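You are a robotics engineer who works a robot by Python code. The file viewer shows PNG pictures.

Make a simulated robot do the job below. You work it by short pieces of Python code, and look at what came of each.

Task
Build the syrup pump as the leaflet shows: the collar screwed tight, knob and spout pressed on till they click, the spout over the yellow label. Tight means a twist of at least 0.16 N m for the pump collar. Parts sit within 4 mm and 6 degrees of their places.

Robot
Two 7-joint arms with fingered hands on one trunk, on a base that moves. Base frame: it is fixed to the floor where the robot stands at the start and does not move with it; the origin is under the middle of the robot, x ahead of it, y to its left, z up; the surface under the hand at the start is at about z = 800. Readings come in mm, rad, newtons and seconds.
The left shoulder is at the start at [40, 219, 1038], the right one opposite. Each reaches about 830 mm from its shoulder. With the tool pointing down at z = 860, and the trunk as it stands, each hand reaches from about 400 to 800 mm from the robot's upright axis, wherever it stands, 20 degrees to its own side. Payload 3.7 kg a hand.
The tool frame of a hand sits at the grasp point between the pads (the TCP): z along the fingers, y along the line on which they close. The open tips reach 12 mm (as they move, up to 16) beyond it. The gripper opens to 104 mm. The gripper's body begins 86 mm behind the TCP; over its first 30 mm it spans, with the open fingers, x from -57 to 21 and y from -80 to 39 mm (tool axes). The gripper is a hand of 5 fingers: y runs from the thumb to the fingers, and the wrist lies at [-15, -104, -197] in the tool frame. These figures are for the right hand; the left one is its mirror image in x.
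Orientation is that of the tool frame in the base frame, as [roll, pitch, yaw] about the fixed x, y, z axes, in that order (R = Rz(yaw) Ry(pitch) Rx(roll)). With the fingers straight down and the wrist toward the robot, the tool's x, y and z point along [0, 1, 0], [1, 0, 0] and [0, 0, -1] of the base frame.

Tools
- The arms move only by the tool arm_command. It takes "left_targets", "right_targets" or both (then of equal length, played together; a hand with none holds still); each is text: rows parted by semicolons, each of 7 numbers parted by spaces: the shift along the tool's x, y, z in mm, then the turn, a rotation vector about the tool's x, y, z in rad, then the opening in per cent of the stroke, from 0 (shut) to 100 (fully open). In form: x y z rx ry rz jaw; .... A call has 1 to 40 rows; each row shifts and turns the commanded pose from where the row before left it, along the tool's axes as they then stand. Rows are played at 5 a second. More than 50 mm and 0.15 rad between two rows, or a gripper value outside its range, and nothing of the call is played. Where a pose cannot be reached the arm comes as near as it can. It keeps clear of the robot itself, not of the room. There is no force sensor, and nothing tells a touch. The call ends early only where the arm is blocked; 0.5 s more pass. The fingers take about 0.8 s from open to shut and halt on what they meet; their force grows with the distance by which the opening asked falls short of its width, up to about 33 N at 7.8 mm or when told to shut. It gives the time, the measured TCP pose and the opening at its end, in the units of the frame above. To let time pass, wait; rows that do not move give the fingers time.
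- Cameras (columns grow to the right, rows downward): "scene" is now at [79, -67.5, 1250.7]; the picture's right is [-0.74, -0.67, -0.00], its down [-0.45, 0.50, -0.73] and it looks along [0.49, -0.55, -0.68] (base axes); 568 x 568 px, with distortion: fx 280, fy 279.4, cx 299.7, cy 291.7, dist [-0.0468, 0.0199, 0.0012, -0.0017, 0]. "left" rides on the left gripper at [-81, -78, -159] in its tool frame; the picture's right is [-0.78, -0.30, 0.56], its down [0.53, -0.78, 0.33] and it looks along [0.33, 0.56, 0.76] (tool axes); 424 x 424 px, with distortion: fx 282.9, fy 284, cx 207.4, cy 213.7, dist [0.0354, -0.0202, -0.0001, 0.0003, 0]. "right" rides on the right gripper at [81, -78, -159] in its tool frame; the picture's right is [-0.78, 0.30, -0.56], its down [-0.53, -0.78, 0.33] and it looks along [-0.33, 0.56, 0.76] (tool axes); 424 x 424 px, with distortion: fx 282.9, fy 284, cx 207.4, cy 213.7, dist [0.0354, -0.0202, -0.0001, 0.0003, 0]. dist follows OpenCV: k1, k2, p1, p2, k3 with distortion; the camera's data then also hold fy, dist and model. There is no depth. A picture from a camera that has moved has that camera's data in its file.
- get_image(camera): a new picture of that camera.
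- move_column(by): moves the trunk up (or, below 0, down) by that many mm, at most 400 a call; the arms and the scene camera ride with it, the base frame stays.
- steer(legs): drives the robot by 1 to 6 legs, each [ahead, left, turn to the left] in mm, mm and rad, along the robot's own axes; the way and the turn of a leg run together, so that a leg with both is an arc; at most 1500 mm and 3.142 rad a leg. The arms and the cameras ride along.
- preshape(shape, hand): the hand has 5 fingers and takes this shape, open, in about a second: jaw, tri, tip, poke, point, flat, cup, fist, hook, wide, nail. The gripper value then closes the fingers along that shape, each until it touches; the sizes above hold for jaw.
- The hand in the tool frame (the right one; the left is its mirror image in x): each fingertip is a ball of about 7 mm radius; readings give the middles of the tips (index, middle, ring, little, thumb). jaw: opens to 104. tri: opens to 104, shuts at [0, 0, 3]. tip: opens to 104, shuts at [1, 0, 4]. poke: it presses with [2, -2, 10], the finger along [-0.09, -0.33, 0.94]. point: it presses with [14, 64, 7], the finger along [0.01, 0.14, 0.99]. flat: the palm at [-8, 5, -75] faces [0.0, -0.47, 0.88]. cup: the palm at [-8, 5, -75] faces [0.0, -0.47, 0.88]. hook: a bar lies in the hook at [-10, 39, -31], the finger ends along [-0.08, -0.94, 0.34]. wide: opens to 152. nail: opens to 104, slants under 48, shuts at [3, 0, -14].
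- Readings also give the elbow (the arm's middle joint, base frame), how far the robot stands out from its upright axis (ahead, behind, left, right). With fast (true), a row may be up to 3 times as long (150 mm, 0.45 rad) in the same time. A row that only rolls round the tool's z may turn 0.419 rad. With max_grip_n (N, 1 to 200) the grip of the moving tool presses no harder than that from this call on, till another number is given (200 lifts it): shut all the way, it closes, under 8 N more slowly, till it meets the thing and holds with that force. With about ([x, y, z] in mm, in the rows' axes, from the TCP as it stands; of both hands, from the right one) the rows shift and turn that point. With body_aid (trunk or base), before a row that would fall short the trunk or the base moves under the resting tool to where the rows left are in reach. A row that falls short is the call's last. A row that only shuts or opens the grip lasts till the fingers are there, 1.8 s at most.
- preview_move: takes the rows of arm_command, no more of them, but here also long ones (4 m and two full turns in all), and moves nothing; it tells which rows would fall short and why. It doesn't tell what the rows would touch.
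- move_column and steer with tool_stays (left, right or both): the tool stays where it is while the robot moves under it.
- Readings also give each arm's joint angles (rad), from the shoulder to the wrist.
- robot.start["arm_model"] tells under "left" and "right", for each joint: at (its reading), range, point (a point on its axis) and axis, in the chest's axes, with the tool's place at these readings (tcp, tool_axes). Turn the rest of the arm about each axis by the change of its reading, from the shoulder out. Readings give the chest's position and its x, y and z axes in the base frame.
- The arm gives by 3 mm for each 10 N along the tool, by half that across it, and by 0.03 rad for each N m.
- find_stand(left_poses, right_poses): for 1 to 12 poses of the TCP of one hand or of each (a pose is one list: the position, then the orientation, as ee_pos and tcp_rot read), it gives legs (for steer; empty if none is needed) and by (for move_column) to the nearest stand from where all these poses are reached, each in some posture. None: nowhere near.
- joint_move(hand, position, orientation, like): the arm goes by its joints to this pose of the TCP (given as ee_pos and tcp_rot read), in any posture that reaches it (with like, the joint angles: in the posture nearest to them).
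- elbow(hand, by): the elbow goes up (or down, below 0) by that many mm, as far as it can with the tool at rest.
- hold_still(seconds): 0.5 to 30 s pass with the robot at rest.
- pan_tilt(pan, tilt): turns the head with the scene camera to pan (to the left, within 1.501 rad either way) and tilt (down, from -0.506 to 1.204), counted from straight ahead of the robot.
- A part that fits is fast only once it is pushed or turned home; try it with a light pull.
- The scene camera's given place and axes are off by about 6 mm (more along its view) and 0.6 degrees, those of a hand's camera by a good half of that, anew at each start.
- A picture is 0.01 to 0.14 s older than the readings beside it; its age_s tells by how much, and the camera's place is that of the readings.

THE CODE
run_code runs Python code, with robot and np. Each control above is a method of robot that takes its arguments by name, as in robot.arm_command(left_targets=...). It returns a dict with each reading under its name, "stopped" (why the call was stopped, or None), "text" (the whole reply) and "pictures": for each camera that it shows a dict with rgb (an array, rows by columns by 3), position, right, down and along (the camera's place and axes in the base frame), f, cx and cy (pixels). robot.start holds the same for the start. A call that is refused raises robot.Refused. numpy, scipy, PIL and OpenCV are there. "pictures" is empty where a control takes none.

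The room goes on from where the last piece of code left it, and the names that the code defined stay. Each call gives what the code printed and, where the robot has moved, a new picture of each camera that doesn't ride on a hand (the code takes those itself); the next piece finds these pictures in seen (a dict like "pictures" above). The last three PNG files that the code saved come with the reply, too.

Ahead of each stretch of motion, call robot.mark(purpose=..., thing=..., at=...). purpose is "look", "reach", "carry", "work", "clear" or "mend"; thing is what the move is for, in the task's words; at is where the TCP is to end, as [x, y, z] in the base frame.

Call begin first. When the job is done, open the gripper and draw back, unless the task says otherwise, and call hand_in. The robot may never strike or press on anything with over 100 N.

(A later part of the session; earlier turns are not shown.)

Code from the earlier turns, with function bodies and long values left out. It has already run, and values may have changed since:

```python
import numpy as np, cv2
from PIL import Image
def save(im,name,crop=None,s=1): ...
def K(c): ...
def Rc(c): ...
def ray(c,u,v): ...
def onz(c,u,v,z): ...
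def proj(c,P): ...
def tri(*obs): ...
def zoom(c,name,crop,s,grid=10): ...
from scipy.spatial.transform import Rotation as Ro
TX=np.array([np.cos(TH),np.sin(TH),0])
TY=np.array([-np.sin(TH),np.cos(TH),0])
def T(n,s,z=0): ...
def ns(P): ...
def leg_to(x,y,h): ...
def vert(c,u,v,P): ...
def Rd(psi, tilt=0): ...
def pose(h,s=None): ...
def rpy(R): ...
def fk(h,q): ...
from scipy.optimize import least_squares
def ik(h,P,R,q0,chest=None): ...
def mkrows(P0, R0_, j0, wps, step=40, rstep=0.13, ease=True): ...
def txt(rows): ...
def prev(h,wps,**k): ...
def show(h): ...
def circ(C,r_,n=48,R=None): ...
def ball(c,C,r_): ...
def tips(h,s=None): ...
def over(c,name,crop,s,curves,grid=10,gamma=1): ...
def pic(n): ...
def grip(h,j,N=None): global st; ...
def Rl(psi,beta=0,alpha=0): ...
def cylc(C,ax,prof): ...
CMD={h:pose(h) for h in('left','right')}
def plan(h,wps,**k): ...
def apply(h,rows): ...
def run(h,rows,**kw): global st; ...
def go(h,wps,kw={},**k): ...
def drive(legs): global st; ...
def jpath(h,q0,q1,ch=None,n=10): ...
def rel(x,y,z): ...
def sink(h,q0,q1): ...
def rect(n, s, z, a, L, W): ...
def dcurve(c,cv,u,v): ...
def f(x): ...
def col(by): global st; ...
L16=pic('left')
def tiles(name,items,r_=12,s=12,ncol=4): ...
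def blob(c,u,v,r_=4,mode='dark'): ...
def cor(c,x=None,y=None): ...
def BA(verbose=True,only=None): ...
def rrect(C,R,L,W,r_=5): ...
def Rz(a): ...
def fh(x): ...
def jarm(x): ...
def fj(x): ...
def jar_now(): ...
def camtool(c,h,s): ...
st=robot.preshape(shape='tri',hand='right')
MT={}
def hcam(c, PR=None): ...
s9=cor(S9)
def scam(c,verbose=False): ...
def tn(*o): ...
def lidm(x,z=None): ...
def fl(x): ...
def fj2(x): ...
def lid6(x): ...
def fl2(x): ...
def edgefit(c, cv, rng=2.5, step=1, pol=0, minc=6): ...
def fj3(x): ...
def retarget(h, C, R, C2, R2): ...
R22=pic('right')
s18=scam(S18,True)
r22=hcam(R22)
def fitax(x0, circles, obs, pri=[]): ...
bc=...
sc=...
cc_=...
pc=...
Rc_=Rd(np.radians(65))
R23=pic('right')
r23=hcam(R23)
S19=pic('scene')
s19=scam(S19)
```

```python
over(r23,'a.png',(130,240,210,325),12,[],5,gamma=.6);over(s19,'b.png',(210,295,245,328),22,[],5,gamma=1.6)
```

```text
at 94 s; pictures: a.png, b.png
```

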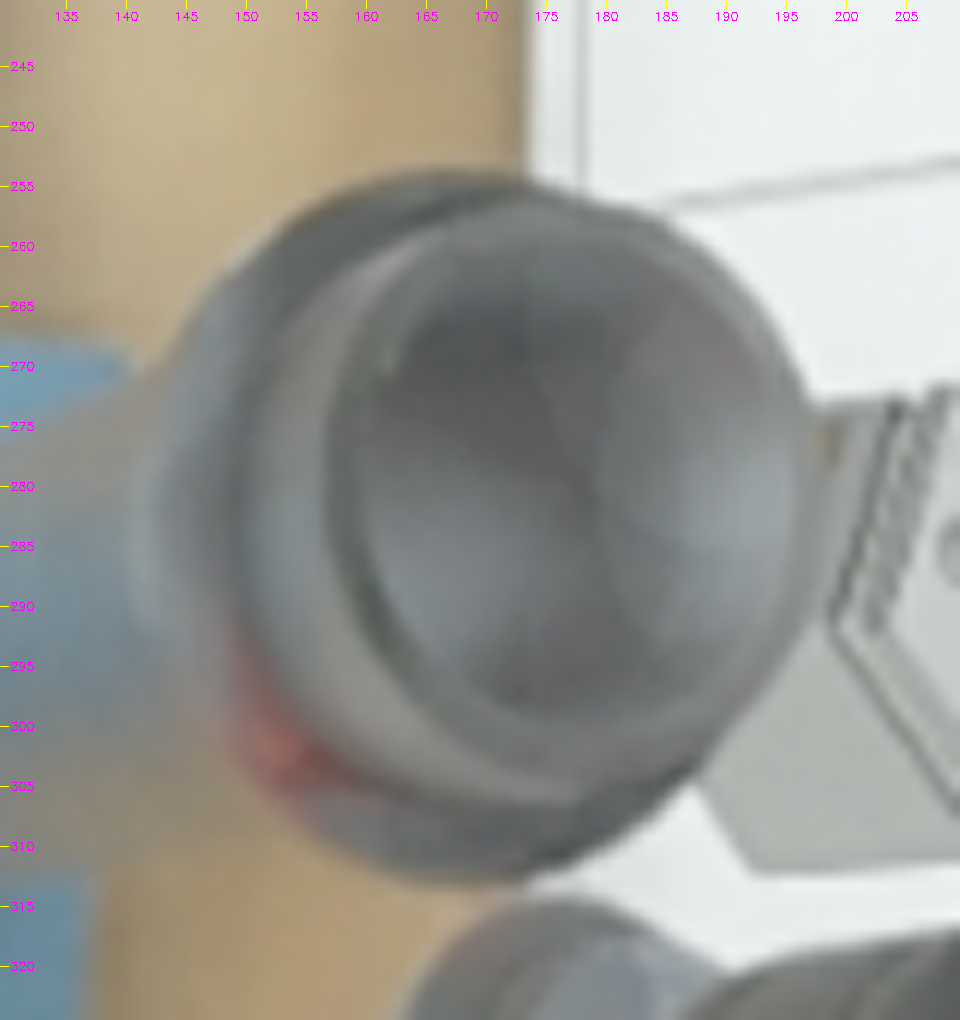

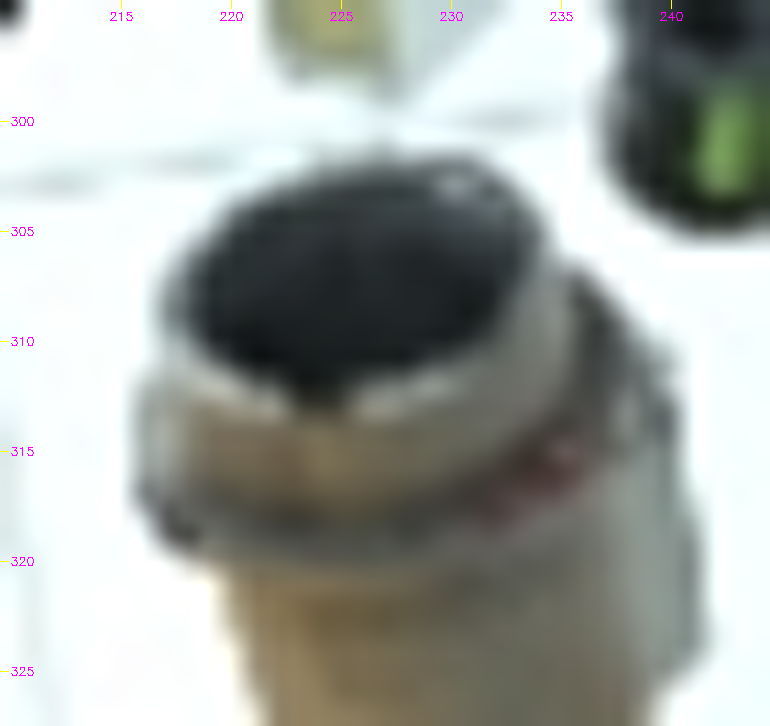

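```python
CX,cc_=fitax([624,-280,984,17,984,14.5,970,22,970,17],4,[(r23,0,[(156.3,278),(176,256.2),(190,261.3),(197.7,280),(178,304),(162,296)]),(r23,1,[(159.5,278),(178,300.5),(194.5,280)]),(r23,2,[(167,253.6),(168,313.3),(142.5,282),(150,261)]),(r23,3,[(149.8,282),(170,306.3)]),(s19,0,[(225,301.6),(216.5,308.5),(234.6,306),(225,313.4)]),(s19,1,[(218,308),(225,312),(233,306)]),(s19,2,[(215.4,314),(226,320.2),(238.4,311.5)]),(s19,3,[(226,317.7)])],[lambda x:(x[2]-x[4])*3,lambda x:(x[6]-x[8])*3,lambda x:(x[3]-x[9])*3])
over(r23,'a.png',(130,240,210,325),10,cc_,5,gamma=.6)
print('cmd',ns(CMD['right'][0]))
```

```text
[ 624.4 -281.7  983.9   17.1  983.9   14.5  971.9   22.3  971.9   17.2] res 1.4 0.59
cmd [ 626.  -279.4 1008. ]
at 94 s; pictures: a.png
```

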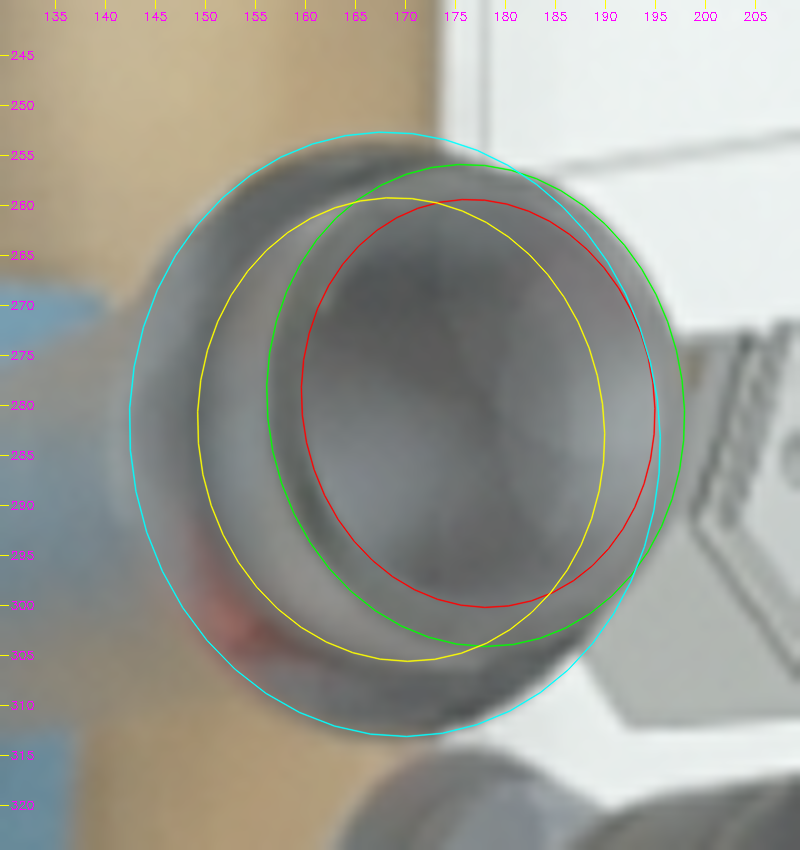

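```python
Pg=T(624.3,-281.2,981.2)+Rc_[:,0]*.5
go('right',[(Pg,Rc_,50,12)])
run('right',[[0,0,0,0,0,0,0]],max_grip_n=12);print(st['right_fingertips'])
R24=pic('right')
robot.mark(purpose="carry",thing="cylinder",at=list(map(float,T(565.8,-452.6,1007))))
go('right',[(CMD['right'][0]+[0,0,28],None,0,7)]);print(st['right_fingertips'])
R25=pic('right');S20=pic('scene')
a=np.hstack([zoom(c,'a.png',(90,200,250,350),4) for c in (R24,R25)]);Image.fromarray(a).save('a.png')
zoom(S20,'b.png',(195,265,265,375),8)
```

```text
right ns [ 625.4 -282.4  981.7] psi 64.8 z [-0.005 -0.002] w 52.6 q [1.447, 0.517, -1.187, 1.59, 1.44, -1.25, 0.042] elb [ 466.4 -633.4 1089.2] chest 1117.0 stop None
  err [ 1.6 -1.4  0.5] rot [0.004 0.004 0.003] t 95.4
right ns [ 625.3 -282.1  981.5] psi 64.8 z [-0.005 -0.002] w 29.0 q [1.447, 0.515, -1.187, 1.59, 1.438, -1.25, 0.042] elb [ 463.2 -633.  1090.8] chest 1117.0 stop None
  err [ 1.5 -1.1  0.3] rot [0.004 0.004 0.003] t 96.9
[[9.1, 20.1, 3.7], [-8.7, 19.4, 3.4], [-24.9, -6.3, -56.7], [-36.3, -8.2, -64.7], [0.3, -22.9, 3.2]]
right ns [ 625.5 -280.2 1010.3] psi 64.8 z [-0.006 -0.003] w 27.3 q [1.494, 0.499, -1.161, 1.564, 1.471, -1.3, 0.044] elb [ 471.3 -627.9 1103.6] chest 1117.0 stop None
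  err [1.7 0.8 1.1] rot [0.006 0.004 0.003] t 98.6
[[9.6, 18.9, 4.1], [-8.7, 19.4, 3.4], [-25.1, -4.9, -65.3], [-37.4, -5.7, -70.5], [0.3, -22.9, 3.2]]
at 99 s; pictures: scene, a.png, b.png
```

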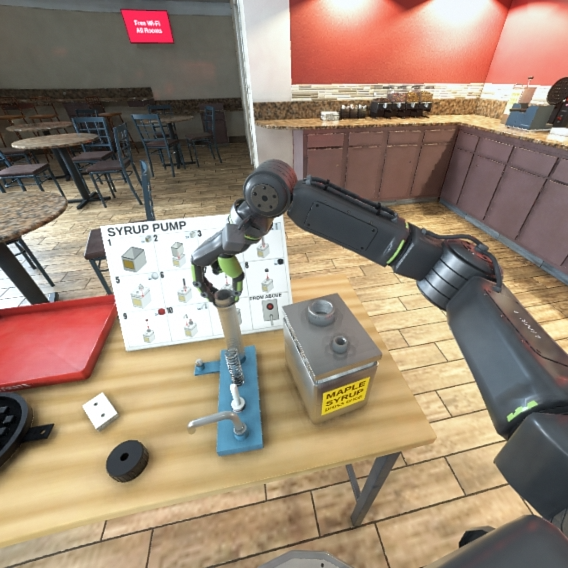

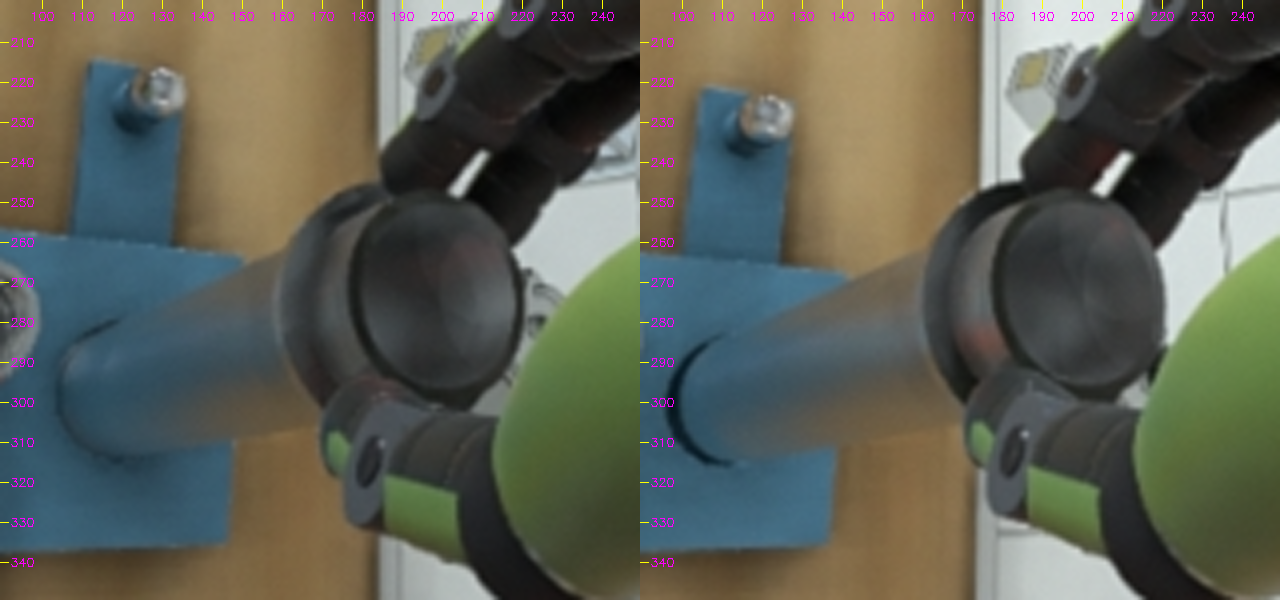

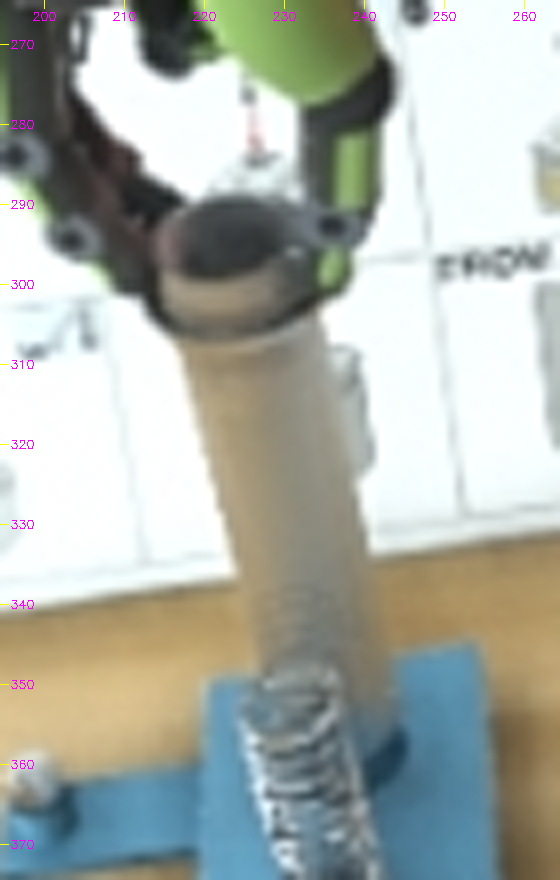

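```python
w=[(T(622,-290,1170),Rc_,0,32),(T(605,-335,1200),Rc_,0,28),(T(568,-443,1198),Rc_,0,28),(T(565,-452.6,1186),Rc_,0,10)]
prev('right',w);go('right',w);print(st['right_fingertips'])
R26=pic('right');S21=pic('scene');r26=hcam(R26);s21=scam(S21,True)
zoom(R26,'a.png',(80,230,230,340),7,10);zoom(S21,'b.png',(295,170,365,335),7,10)
```

```text
18 every row is in reach
right fingertips at the last pose, as now bent (base frame): [[373.0, -606.0, 1182.0], [386.0, -618.0, 1182.0], [379.0, -647.0, 1251.0], [387.0, -656.0, 1257.0], [349.0, -641.0, 1183.0]]
right ns [ 565.4 -453.4 1185.4] psi 65.0 z [-0.    -0.001] w 27.4 q [1.766, 0.826, -0.915, 1.6, 1.841, -1.71, -0.061] elb [ 415.  -720.8 1174.8] chest 1117.9 stop None
  err [ 0.4 -0.8 -0.6] rot [ 0.001 -0.    -0.001] t 102.7
[[9.6, 18.9, 4.1], [-7.7, 20.3, 3.9], [-25.5, -4.6, -64.9], [-37.4, -5.7, -70.5], [0.3, -22.9, 3.2]]
15 [ 0.1  -0.07 -0.85  0.14  0.3   0.07] reading [ 0.  -0.8 -0.9]
at 103 s; pictures: scene, a.png, b.png
```

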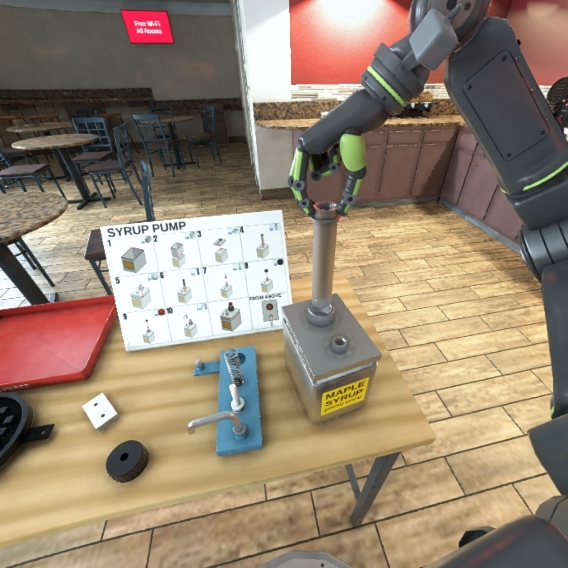

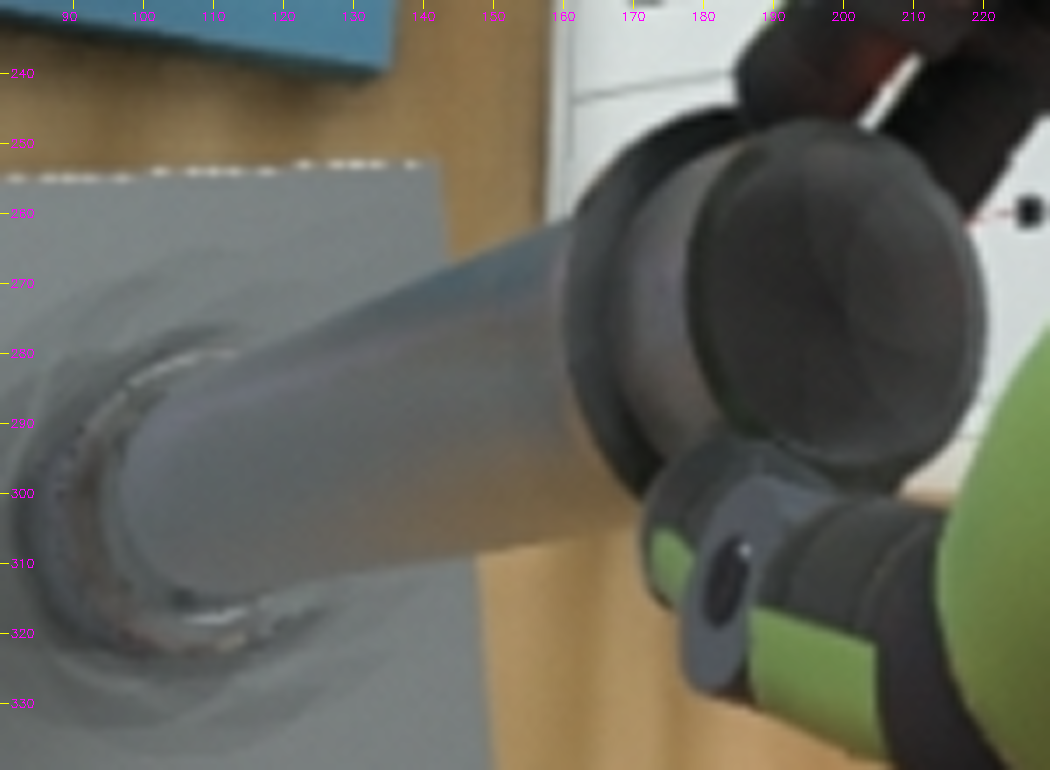

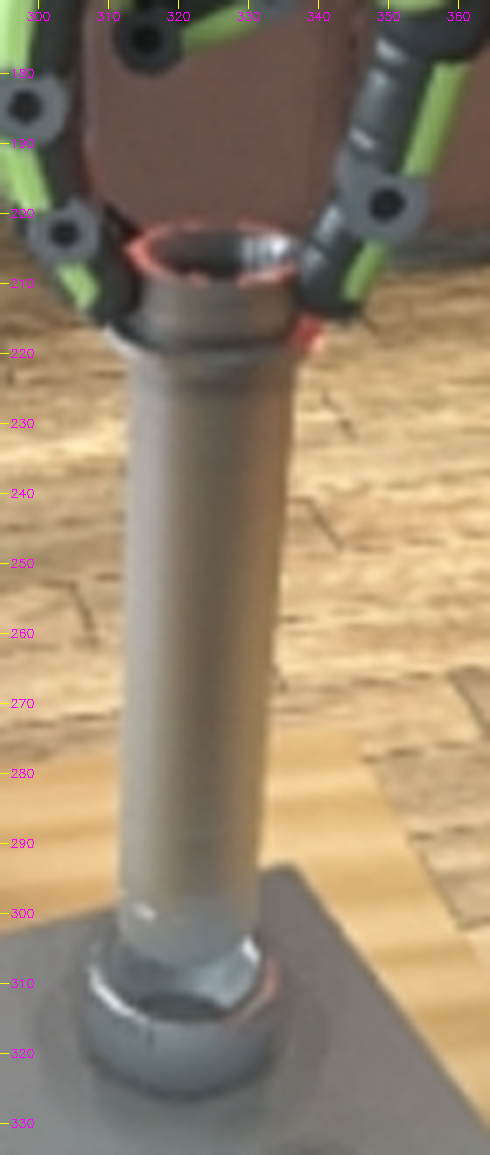

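```python
def raydist(c,u,v,A,B):
    o,d=ray(c,u,v);a=(B-A)/np.linalg.norm(B-A);n=np.cross(d,a);n/=np.linalg.norm(n);return abs((A-o)@n)
def fitrod(x0,r_,sil,ends,pri):
    # x: bottom n,s,z, top n,s,z, radius
    def f(x):
        A,B=T(*x[:3]),T(*x[3:6]);o=[raydist(c,u,v,A,B)-x[6] for c,ps in sil for u,v in ps]
        cs=cylc(A,B-A,[(0,x[6]),(np.linalg.norm(B-A),x[6])])
        o+=[dcurve(c,cs[i],*p_) for c,i,ps in ends for p_ in ps];return np.r_[o,(x[6]-r_)*1.5,[g_(x) for g_ in pri]]
    s=least_squares(f,list(x0)+[r_],loss='soft_l1',f_scale=.7);x=s.x;print(x.round(1),s.fun.round(1));A,B=T(*x[:3]),T(*x[3:6])
    return x,cylc(A,B-A,[(0,x[6]),(np.linalg.norm(B-A),x[6])])
x,cv=fitrod([565,-452,1006,565,-453,1188],17,[(s21,[(312.7,228),(312,260),(311.3,298),(336.6,228),(333.8,265),(331.5,298)]),(r26,[(140,269.3),(155,263),(120,278),(150,308.3),(168,305.5),(125,311.8)])],[(s21,0,[(321,307.7)]),(r26,0,[(96.7,298)]),(r26,1,[(177.7,272),(197,246.5),(220.3,273),(202,298.5)]),(s21,1,[(325,201.3),(325,210.3),(312.8,205.5)])],[])
CY=x
BX,bc=fitax([565,-452,994,24,994,19.3,970,24],3,[(r22,0,[(166,258.2),(194.7,290),(168,321.3),(141,285),(150,266)]),(r22,1,[(146.7,288),(166,264),(190.3,292),(172,314.3)]),(r22,2,[(129.5,292),(141,317)]),(s18,0,[(307,310),(334,310),(320,319)]),(s18,1,[(310.6,308),(321,300.9),(331.6,308),(321,315.8)]),(s18,2,[(320,327),(310,322.5)]),(r26,0,[(108,322.7),(108,279),(89,300)]),(r26,1,[(94.3,302),(109,318)]),(r26,2,[(82,303)])],[lambda x:(x[2]-x[4])*3,lambda x:(x[3]-x[7])*3,lambda x:(x[2]-994)*.7])
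over(r26,'a.png',(75,260,145,340),12,cv+bc,5,gamma=.8);over(s21,'b.png',(298,285,345,332),18,cv+bc,5)
```

```text
[ 563.6 -452.  1009.8  568.1 -453.6 1184.2   17.5] [ 0.7  0.7  0.4 -0.4 -0.3  0.2 -0.2 -0.3 -0.3  0.5  0.7 -0.1 -0.4  0.8  0.4 -0.5 -0.6 -0.1  1.  -0.8  1.   0.8]
[ 566.9 -452.8  993.1   24.6  993.1   19.8  969.7   24.6] res 3.1 0.74
at 103 s; pictures: a.png, b.png
```

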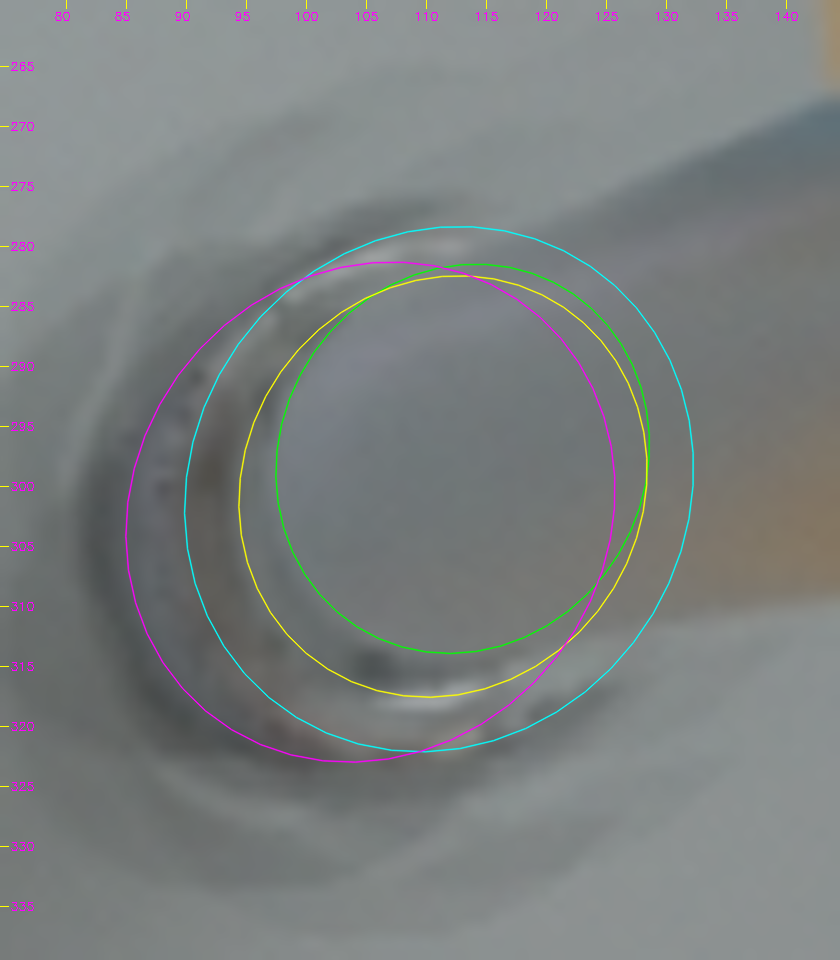

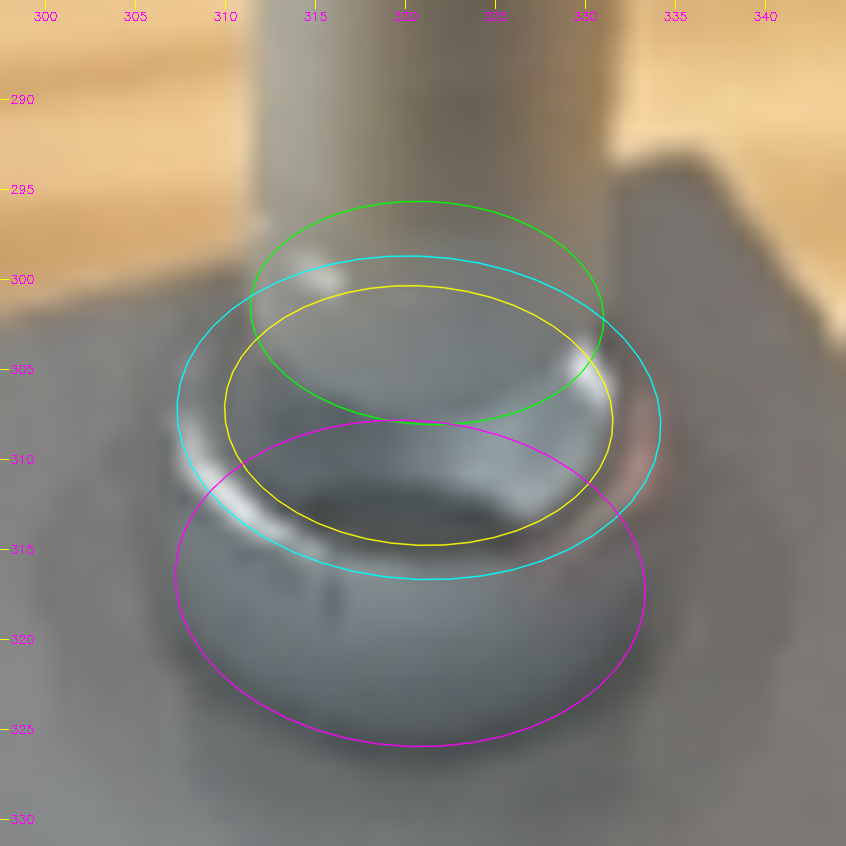

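```python
Pg=CMD['right'][0]+T(1.8,-.5,0)
go('right',[(Pg-[0,0,9],None,0,5),(Pg-[0,0,26],None,0,4.5)]);print(st['right_fingertips'])
R27=pic('right');S22=pic('scene');r27=hcam(R27);s22=scam(S22,True)
over(r27,'a.png',(75,230,230,340),7,bc,10,gamma=.8);over(s22,'b.png',(295,190,365,335),7,bc,10)
```

```text
right ns [ 567.5 -453.7 1160. ] psi 65.0 z [-0.001 -0.002] w 27.4 q [1.702, 0.86, -0.915, 1.66, 1.824, -1.665, -0.07] elb [ 412.  -729.5 1156.9] chest 1117.9 stop None
  err [ 0.7 -0.6  0. ] rot [ 0.003 -0.    -0.001] t 104.7
[[9.6, 18.9, 4.1], [-7.7, 20.3, 3.9], [-25.5, -4.6, -64.9], [-37.4, -5.7, -70.5], [1.6, -22.8, 3.0]]
15 [ 0.18 -0.06 -0.85  0.08  0.18 -0.06] reading [ 0.1 -0.8 -0.9]
at 105 s; pictures: scene, a.png, b.png
```

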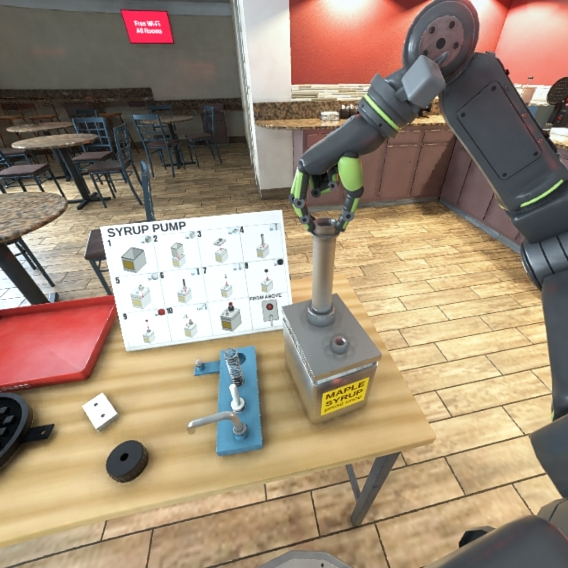

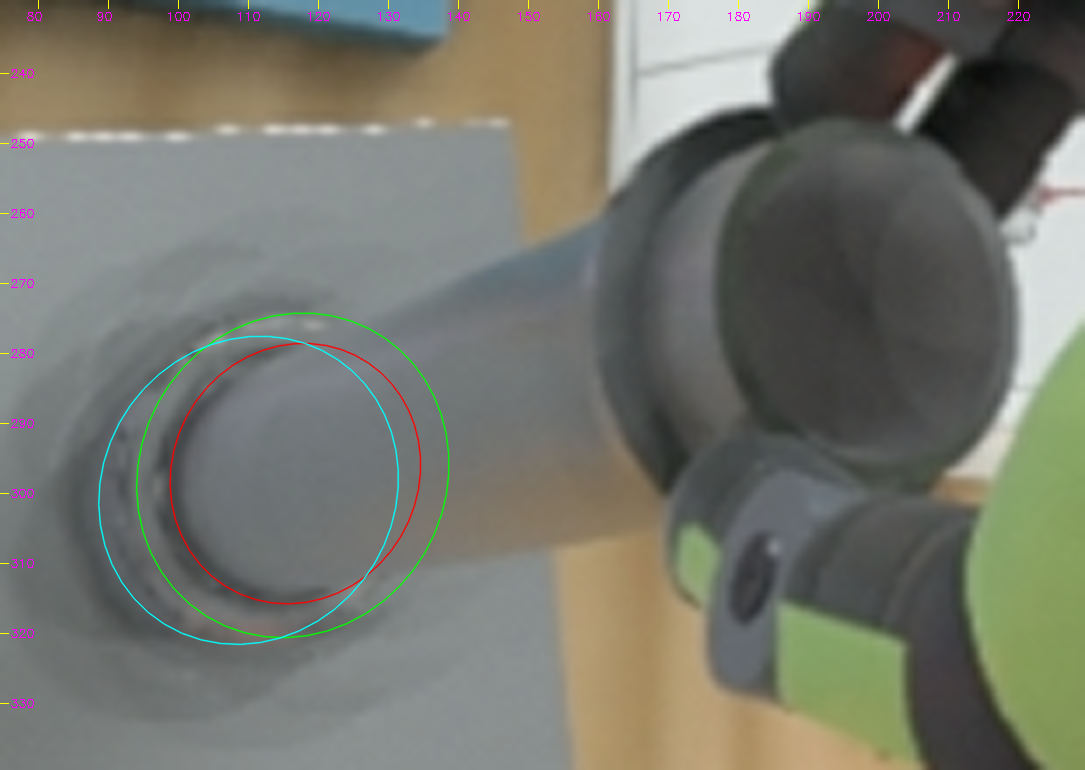

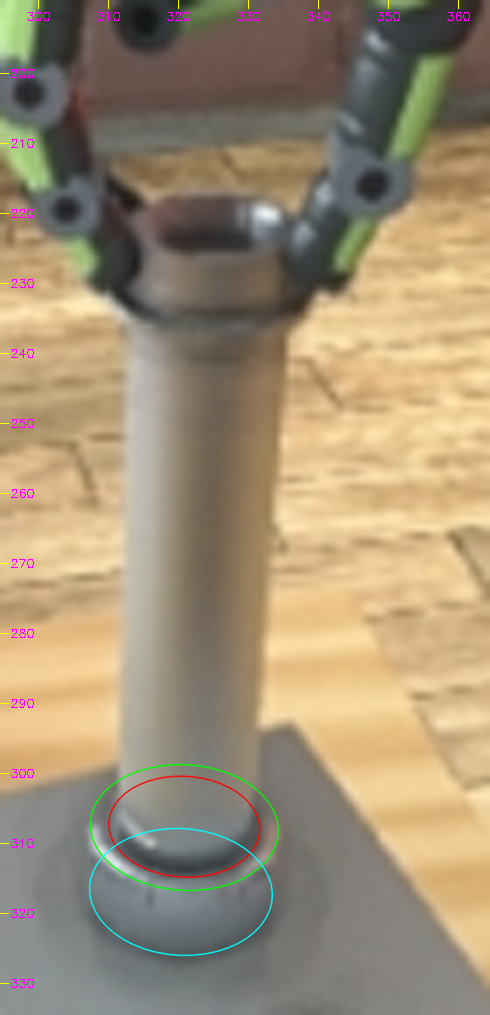

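```python
go('right',[(T(565.4,-452.5,1025),None,0,18),(T(565.3,-452.4,1005.5),None,0,6)]);print(st['right_fingertips'])
R28=pic('right');S23=pic('scene');r28=hcam(R28);s23=scam(S23,True)
over(r28,'a.png',(130,210,250,340),7,bc,10,gamma=.8);over(s23,'b.png',(290,270,355,335),12,bc,10)
```

```text
right ns [ 565.2 -451.6 1011.5] psi 64.8 z [0.005 0.003] w 27.2 q [1.339, 1.042, -0.976, 1.939, 1.681, -1.332, -0.122] elb [ 372.6 -772.5 1091.2] chest 1119.4 stop None
  err [-0.1  0.8  6. ] rot [-0.005 -0.003  0.004] t 107.6
[[9.6, 18.9, 4.1], [-7.7, 20.3, 3.9], [-25.5, -4.6, -64.9], [-37.4, -5.7, -70.5], [-0.1, -23.4, 2.6]]
14 [-0.9   0.07  1.03  0.29 -0.4   0.55] reading [-1.1 -0.3  1.1]
at 108 s; pictures: scene, a.png, b.png
```

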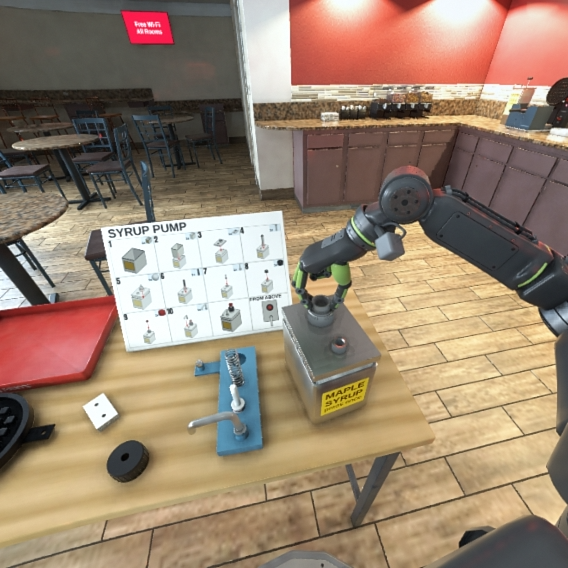

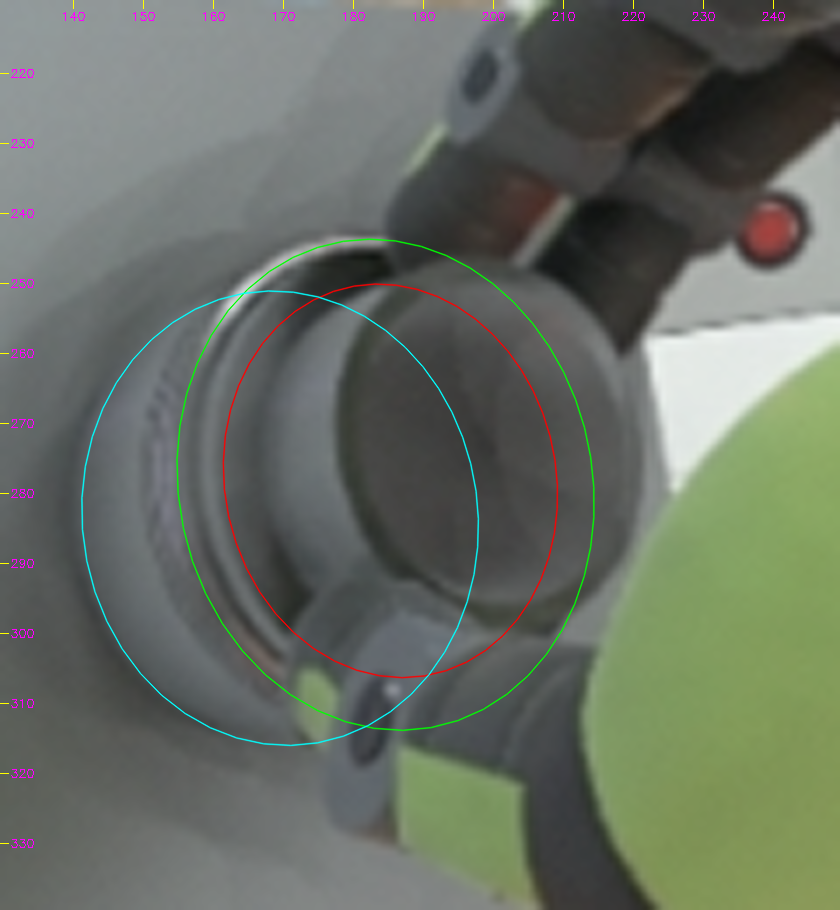

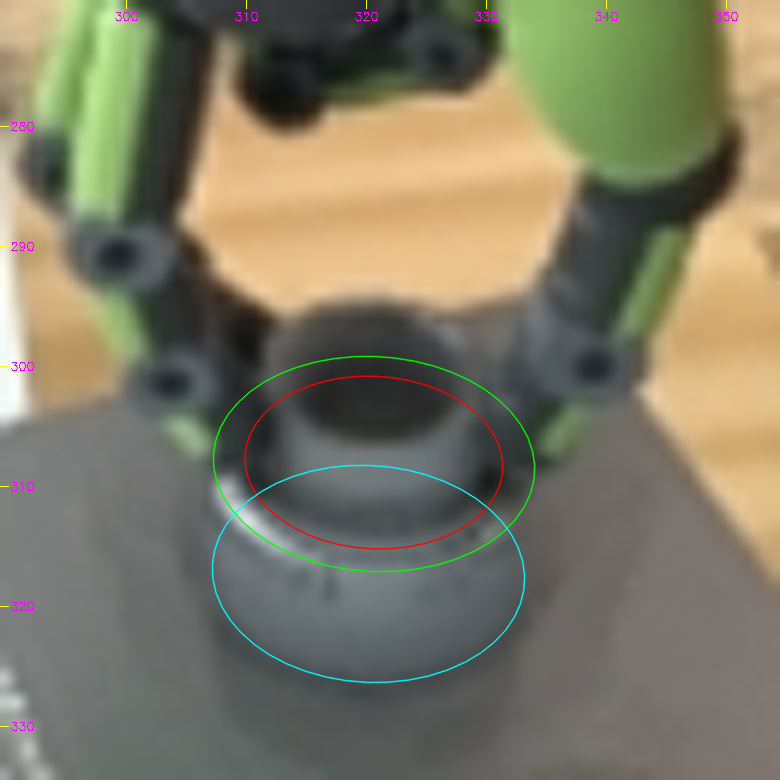

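```python
robot.mark(purpose="clear",thing="cylinder",at=list(map(float,T(565,-452,1050))))
run('right',[[0,0,-4,0,0,0,0],[0,0,0,0,0,0,50]])
go('right',[(T(566,-450,1050),Rd(np.radians(60)),48,20)])
R29=pic('right');S24=pic('scene');r29=hcam(R29);s24=scam(S24,True)
def segd(P,A,B):
    t=np.clip((P-A)@(B-A)/((B-A)@(B-A)),0,1);return np.linalg.norm(P-A-t*(B-A))
OBS={'neck':T(566,-452,1014),'lidFL':T(444,-408,970),'lidFR':T(459,-526,970),'sock':T(488,-462,987),'lidBL':T(612,-386,970)}
def sim(h,wps,**k):
    rows=plan(h,wps,**k);P,R=CMD[h];q=np.array(st[h+'_joint angles']);C=np.array(st['chest position']);A=np.array(st['chest axes']).T;mn={n:1e9 for n in OBS}
    for r_ in rows:
        P=P+R@r_[:3];R=R@Ro.from_rotvec(r_[3:6]).as_matrix();q,e,el,wr=ik(h,P,R,q);pts=[A@p_+C for p_ in fk(h,q)[2]]
        for n,O in OBS.items(): mn[n]=min(mn[n],segd(O,pts[3],pts[5]),segd(O,pts[1],pts[3]))
    print(len(rows),q,e,el,wr,{n:round(v) for n,v in mn.items()})
for ps in(0,15,30):
    Rb=Rd(np.radians(ps));sim('right',[(T(620,-260,1010),Rd(np.radians(ps+10)),45),(T(631,-193,900),Rb,40),(T(631,-193,830),Rb,40)])
over(r29,'a.png',(120,230,220,335),9,bc,10,gamma=.8);over(s24,'b.png',(295,280,350,335),14,bc,10)
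```

```text
right ns [ 564.1 -454.1 1009.9] psi 64.9 z [-0.002 -0.001] w 53.0 q [1.339, 1.04, -0.977, 1.937, 1.681, -1.339, -0.12] elb [ 374.6 -770.1 1091.8] chest 1119.7 stop None
  err [-1.2 -1.7  0.4] rot [0.002 0.001 0.001] t 109.3
right ns [ 567.  -449.3 1050. ] psi 60.1 z [-0.005 -0.002] w 50.8 q [1.436, 0.998, -0.955, 1.916, 1.677, -1.426, 0.009] elb [ 381.6 -762.7 1108.7] chest 1119.7 stop None
  err [1.  0.7 0. ] rot [ 0.005  0.003 -0.001] t 111.2
17 [ 0.09 -0.16  0.81 -0.17 -0.2   0.41] reading [-0.2 -0.8  0.9]
15 [ 1.29  0.09 -1.5   1.41  0.64 -1.49  1.47] 0.0 [ 470.1 -495.9 1033.4] [ 526.5 -208.1 1027.3] {'neck': 87, 'lidFL': 75, 'lidFR': 72, 'sock': 47, 'lidBL': 133}
14 [ 1.27  0.17 -1.47  1.47  0.67 -1.34  1.22] 0.0 [ 470.1 -520.9 1028.1] [ 534.  -234.6 1027.3] {'neck': 80, 'lidFL': 77, 'lidFR': 60, 'sock': 42, 'lidBL': 124}
14 [ 1.24  0.23 -1.42  1.49  0.74 -1.19  0.92] 0.0 [ 467.7 -540.4 1021.3] [ 548.1 -258.3 1027.3] {'neck': 72, 'lidFL': 80, 'lidFR': 53, 'sock': 36, 'lidBL': 112}
at 111 s; pictures: scene, a.png, b.png
```

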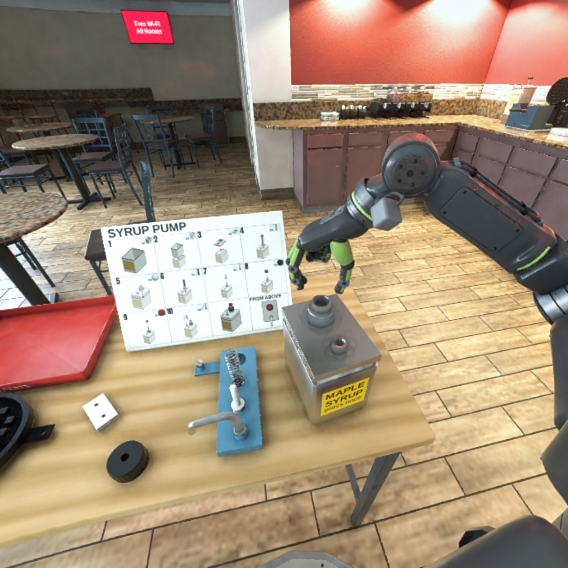

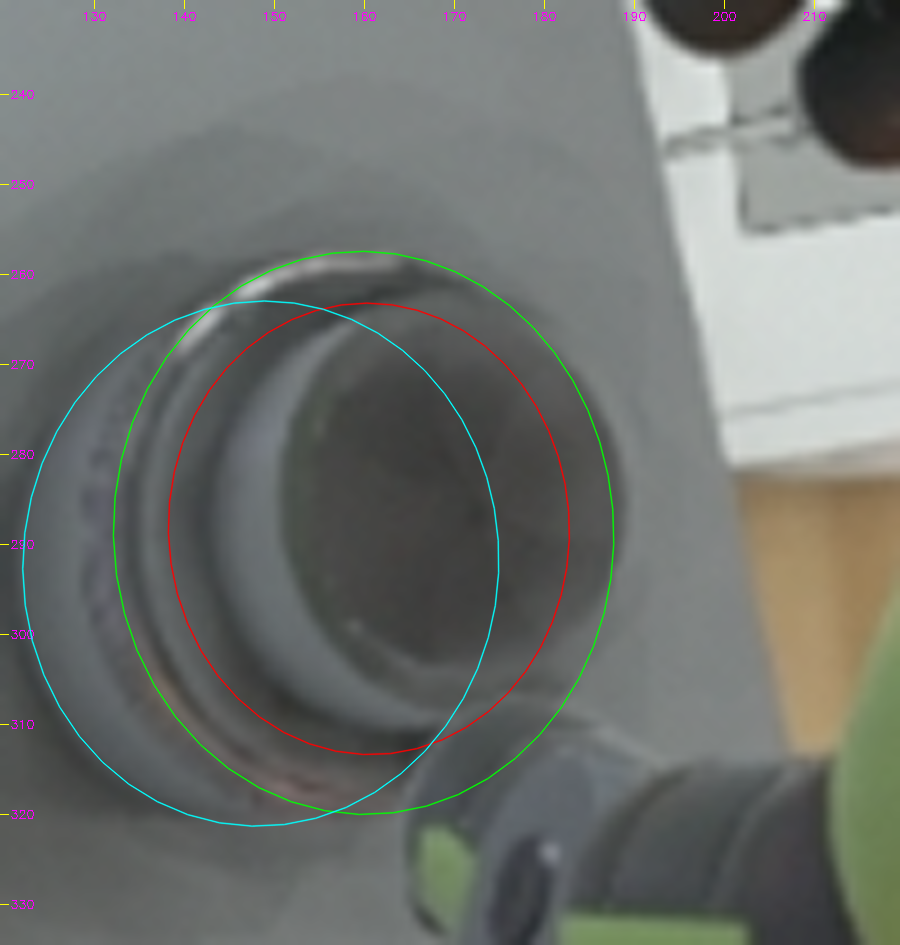

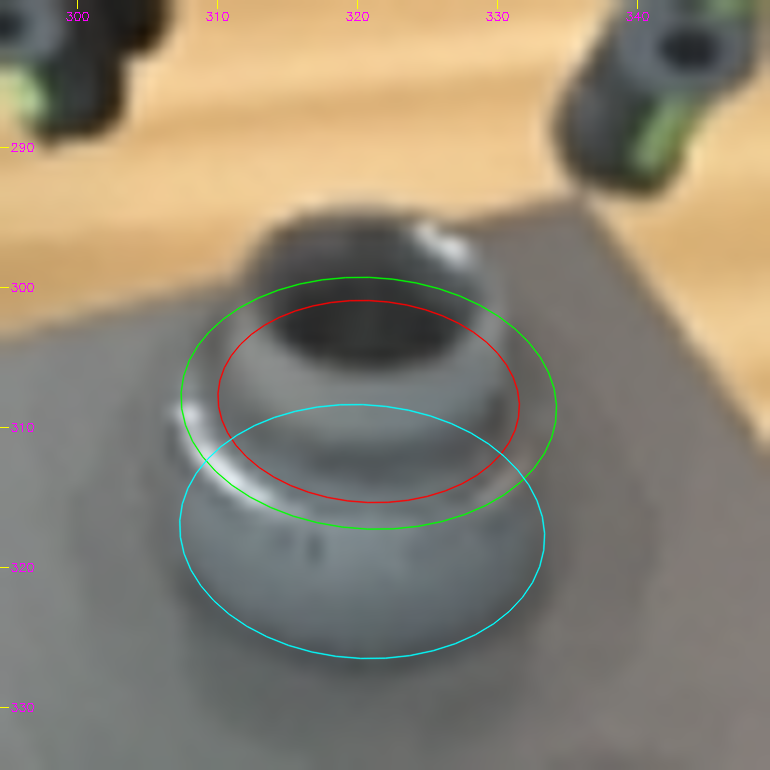

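```python
NX,nc=fitax([566,-452,1011,17,1011,14.5,999,17],3,[(r29,0,[(150.3,284),(189.3,286),(170,262),(171,307.5)]),(r29,1,[(153.3,284),(169,303.5)]),(r29,2,[(143.5,287),(165,310.5)]),(s24,0,[(320,294.2),(311.3,300),(329.8,300)]),(s24,1,[(320.5,305.8)]),(s24,2,[(320.5,311.5)])],[lambda x:(x[2]-x[4])*3,lambda x:(x[3]-x[7])*3,lambda x:(x[3]-17.1)*2,lambda x:(x[5]-14.5)*2])
L17=pic('left');I3=(np.zeros(3),np.eye(3));lt=hcam(L17,I3)
zoom(L17,'a.png',(185,225,260,310),12,5)
for ps,be in((-90,40),(-60,40),(-70,35)):
    sim('left',[(T(540,-100,930),Rl(np.radians(ps),np.radians(be)),0),(T(560,-120,820),None,0)])
```

```text
[ 566.  -452.6 1011.6   17.  1011.6   14.4 1000.1   17.1] res 1.5 0.52
21 [ 1.37  1.   -1.79  1.96  1.27 -0.34 -0.9 ] 0.0 [ 253.8  185.7 1076.3] [444.7 -15.5 980.6] {'neck': 454, 'lidFL': 393, 'lidFR': 511, 'sock': 449, 'lidBL': 407}
18 [ 1.35  0.88 -1.82  2.13  0.29 -0.83  0.38] 0.0 [ 284.6  165.1 1065.8] [408.  -87.1 980.7] {'neck': 399, 'lidFL': 323, 'lidFR': 442, 'sock': 384, 'lidBL': 362}
19 [ 1.35  0.94 -1.77  2.06  0.64 -0.61  0.  ] 0.0 [ 269.5  175.9 1071.1] [429.6 -56.3 990.1] {'neck': 420, 'lidFL': 352, 'lidFR': 471, 'sock': 410, 'lidBL': 378}
at 111 s; pictures: a.png
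```

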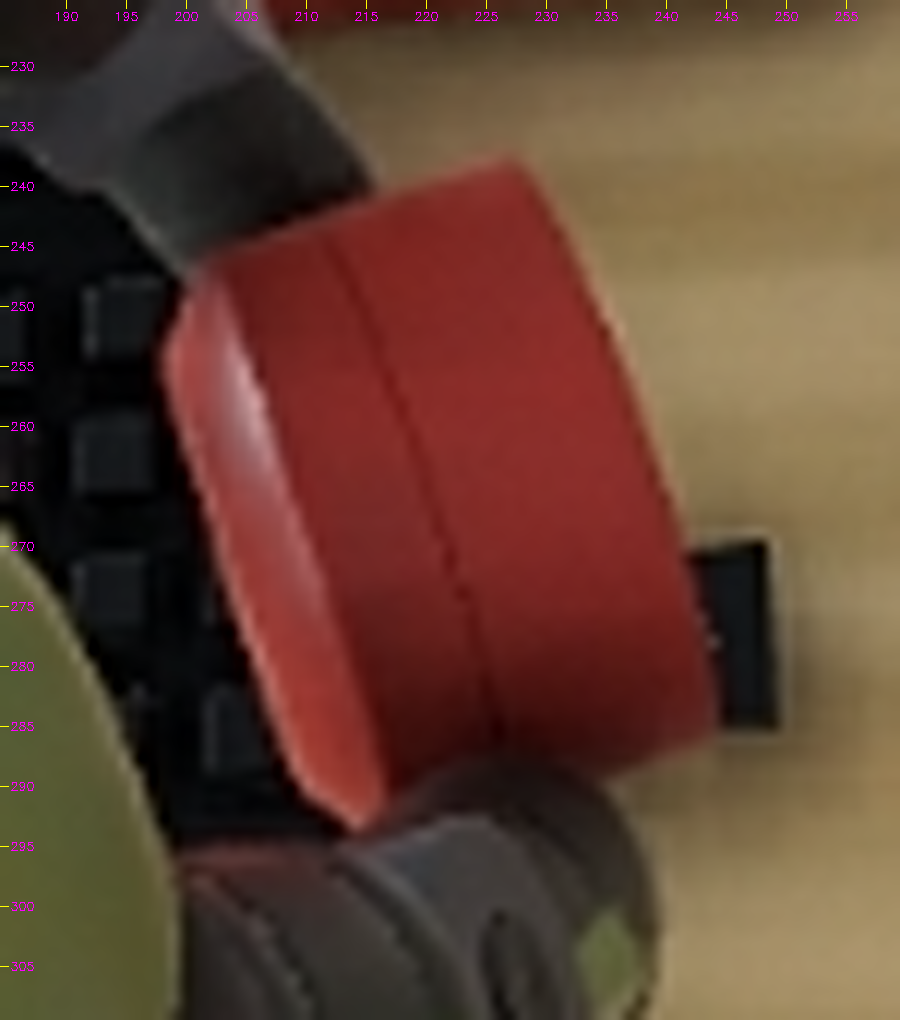

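```python
def kax(x): return np.array([np.cos(x[3])*np.cos(x[4]),np.sin(x[4]),-np.sin(x[3])*np.cos(x[4])])
def fk_(x):
    A=x[:3];a=kax(x);r_=17.7;cs=cylc(A,a,[(0,r_),(11.7,r_),(20,r_),(24,13)])
    o=[raydist(lt,u,v,A,A+a)-r_ for u,v in[(205,245),(225,237.8),(240,287.5),(216,294)]]
    o+=[dcurve(lt,cs[0],*p_) for p_ in[(229,238.5),(238.3,260),(244.3,284)]]+[dcurve(lt,cs[1],*p_) for p_ in[(213,247),(221.5,269),(225.8,285)]]+[dcurve(lt,cs[2],*p_) for p_ in[(204.5,251),(212,271),(216.3,288)]]
    m=A+a*14;return np.r_[o,(m[2]-3.5)/2,(m[1]+1)/2]
s_=least_squares(fk_,[-12,0,10,.52,0]);x=s_.x;print(x.round(2),np.degrees(x[3:]),s_.fun.round(1));KH=(x[:3].copy(),kax(x))
over(lt,'a.png',(185,225,260,310),9,cylc(KH[0],KH[1],[(0,17.7),(11.7,17.7),(20,17.7),(24,13)]),5)
Rs=Rl(np.radians(-85),np.radians(44));a=Rs@KH[1];print('axis',a@TX,a@TY,a[2],np.degrees(np.arccos(a[2])))
low=min((Rs@cylc(KH[0],KH[1],[(0,17.7)])[0].T)[2]);print('lowest',low,'cam',(Rs@MT['left'][0]))
```

```text
[-11.89   0.94  10.76   0.5    0.01] [28.74211571  0.69007431] [-0.4  0.1  0.1 -0.9 -0.6 -1.5 -0.3  1.  -0.8  0.6  0.3  1.1  0.2  0.3  1.1]
axis 0.2965723079893385 0.013856931917429129 0.9549098656793283 17.271255987571642
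lowest -21.243034451107995 cam [-141.37260565  121.45394438   56.86803554]
at 111 s; pictures: a.png
```

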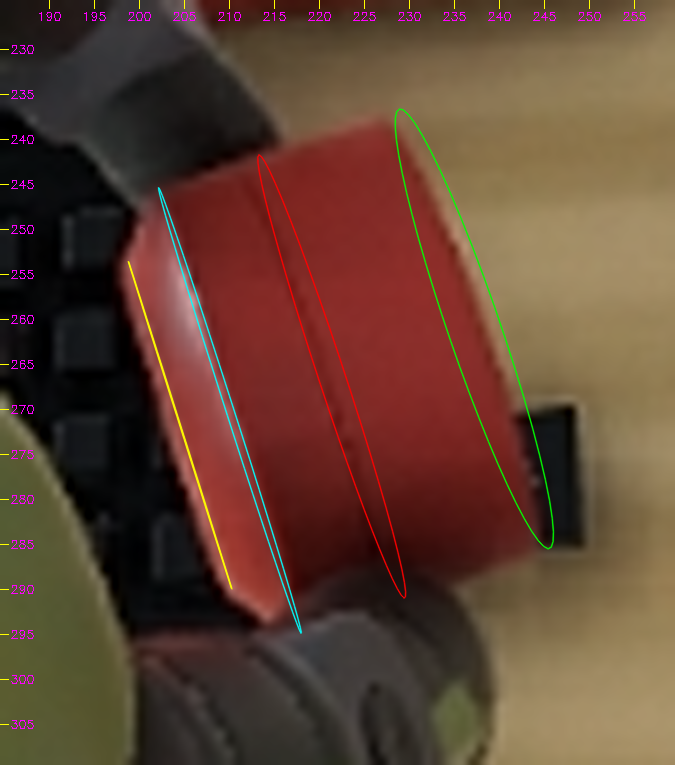

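```python
def go2(wl,wr,kw={},**k):
    global st
    rl=plan('left',wl,**k);rr=plan('right',wr,**k);n=max(len(rl),len(rr))
    for r_ in(rl,rr):
        while len(r_)<n: r_.append(np.r_[np.zeros(6),r_[-1][6]])
    st=robot.arm_command(left_targets=txt(rl),right_targets=txt(rr),**kw)
    for h,r_ in(('left',rl),('right',rr)):
        apply(h,r_);show(h);print('  err',(ns(pose(h)[0])-ns(CMD[h][0])).round(1))
    if st['stopped']: print(st['text'])
robot.mark(purpose="carry",thing="knob",at=list(map(float,T(560,-120,820))))
wl=[(T(548,-108,890),Rs,0,30),(T(560,-120,834),Rs,0,18)]
wr=[(T(575,-520,1075),None,48,25),(T(590,-605,1065),Rd(np.radians(60)),48,25)]
prev('left',wl)
go2(wl,wr)
L18=pic('left');S25=pic('scene');R30=pic('right')
zoom(L18,'a.png',(120,170,340,380),4);zoom(S25,'b.png',(60,300,260,480),5);zoom(R30,'c.png',(0,0,424,424),2,50)
```

```text
22 every row is in reach
left fingertips at the last pose, as now bent (base frame): [[477.0, -337.0, 831.0], [448.0, -303.0, 880.0], [456.0, -303.0, 897.0], [461.0, -303.0, 909.0], [489.0, -292.0, 832.0]]
left ns [ 561.9 -121.2  833.5] psi -84.9 z [0.694 0.064] w 30.3 q [1.353, 1.025, -1.785, 2.049, 0.764, -0.367, -0.414] elb [ 245.2  184.4 1076.6] chest 1121.5 stop None
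  err [ 1.9 -1.2 -0.5]
right ns [ 591.2 -604.8 1063.9] psi 60.1 z [-0.004 -0.002] w 50.8 q [1.396, 1.244, -0.873, 1.644, 1.866, -1.539, -0.457] elb [ 321.1 -807.8 1116.3] chest 1121.5 stop None
  err [ 1.2  0.2 -1.1]
at 117 s; pictures: scene, a.png, b.png, c.png
```

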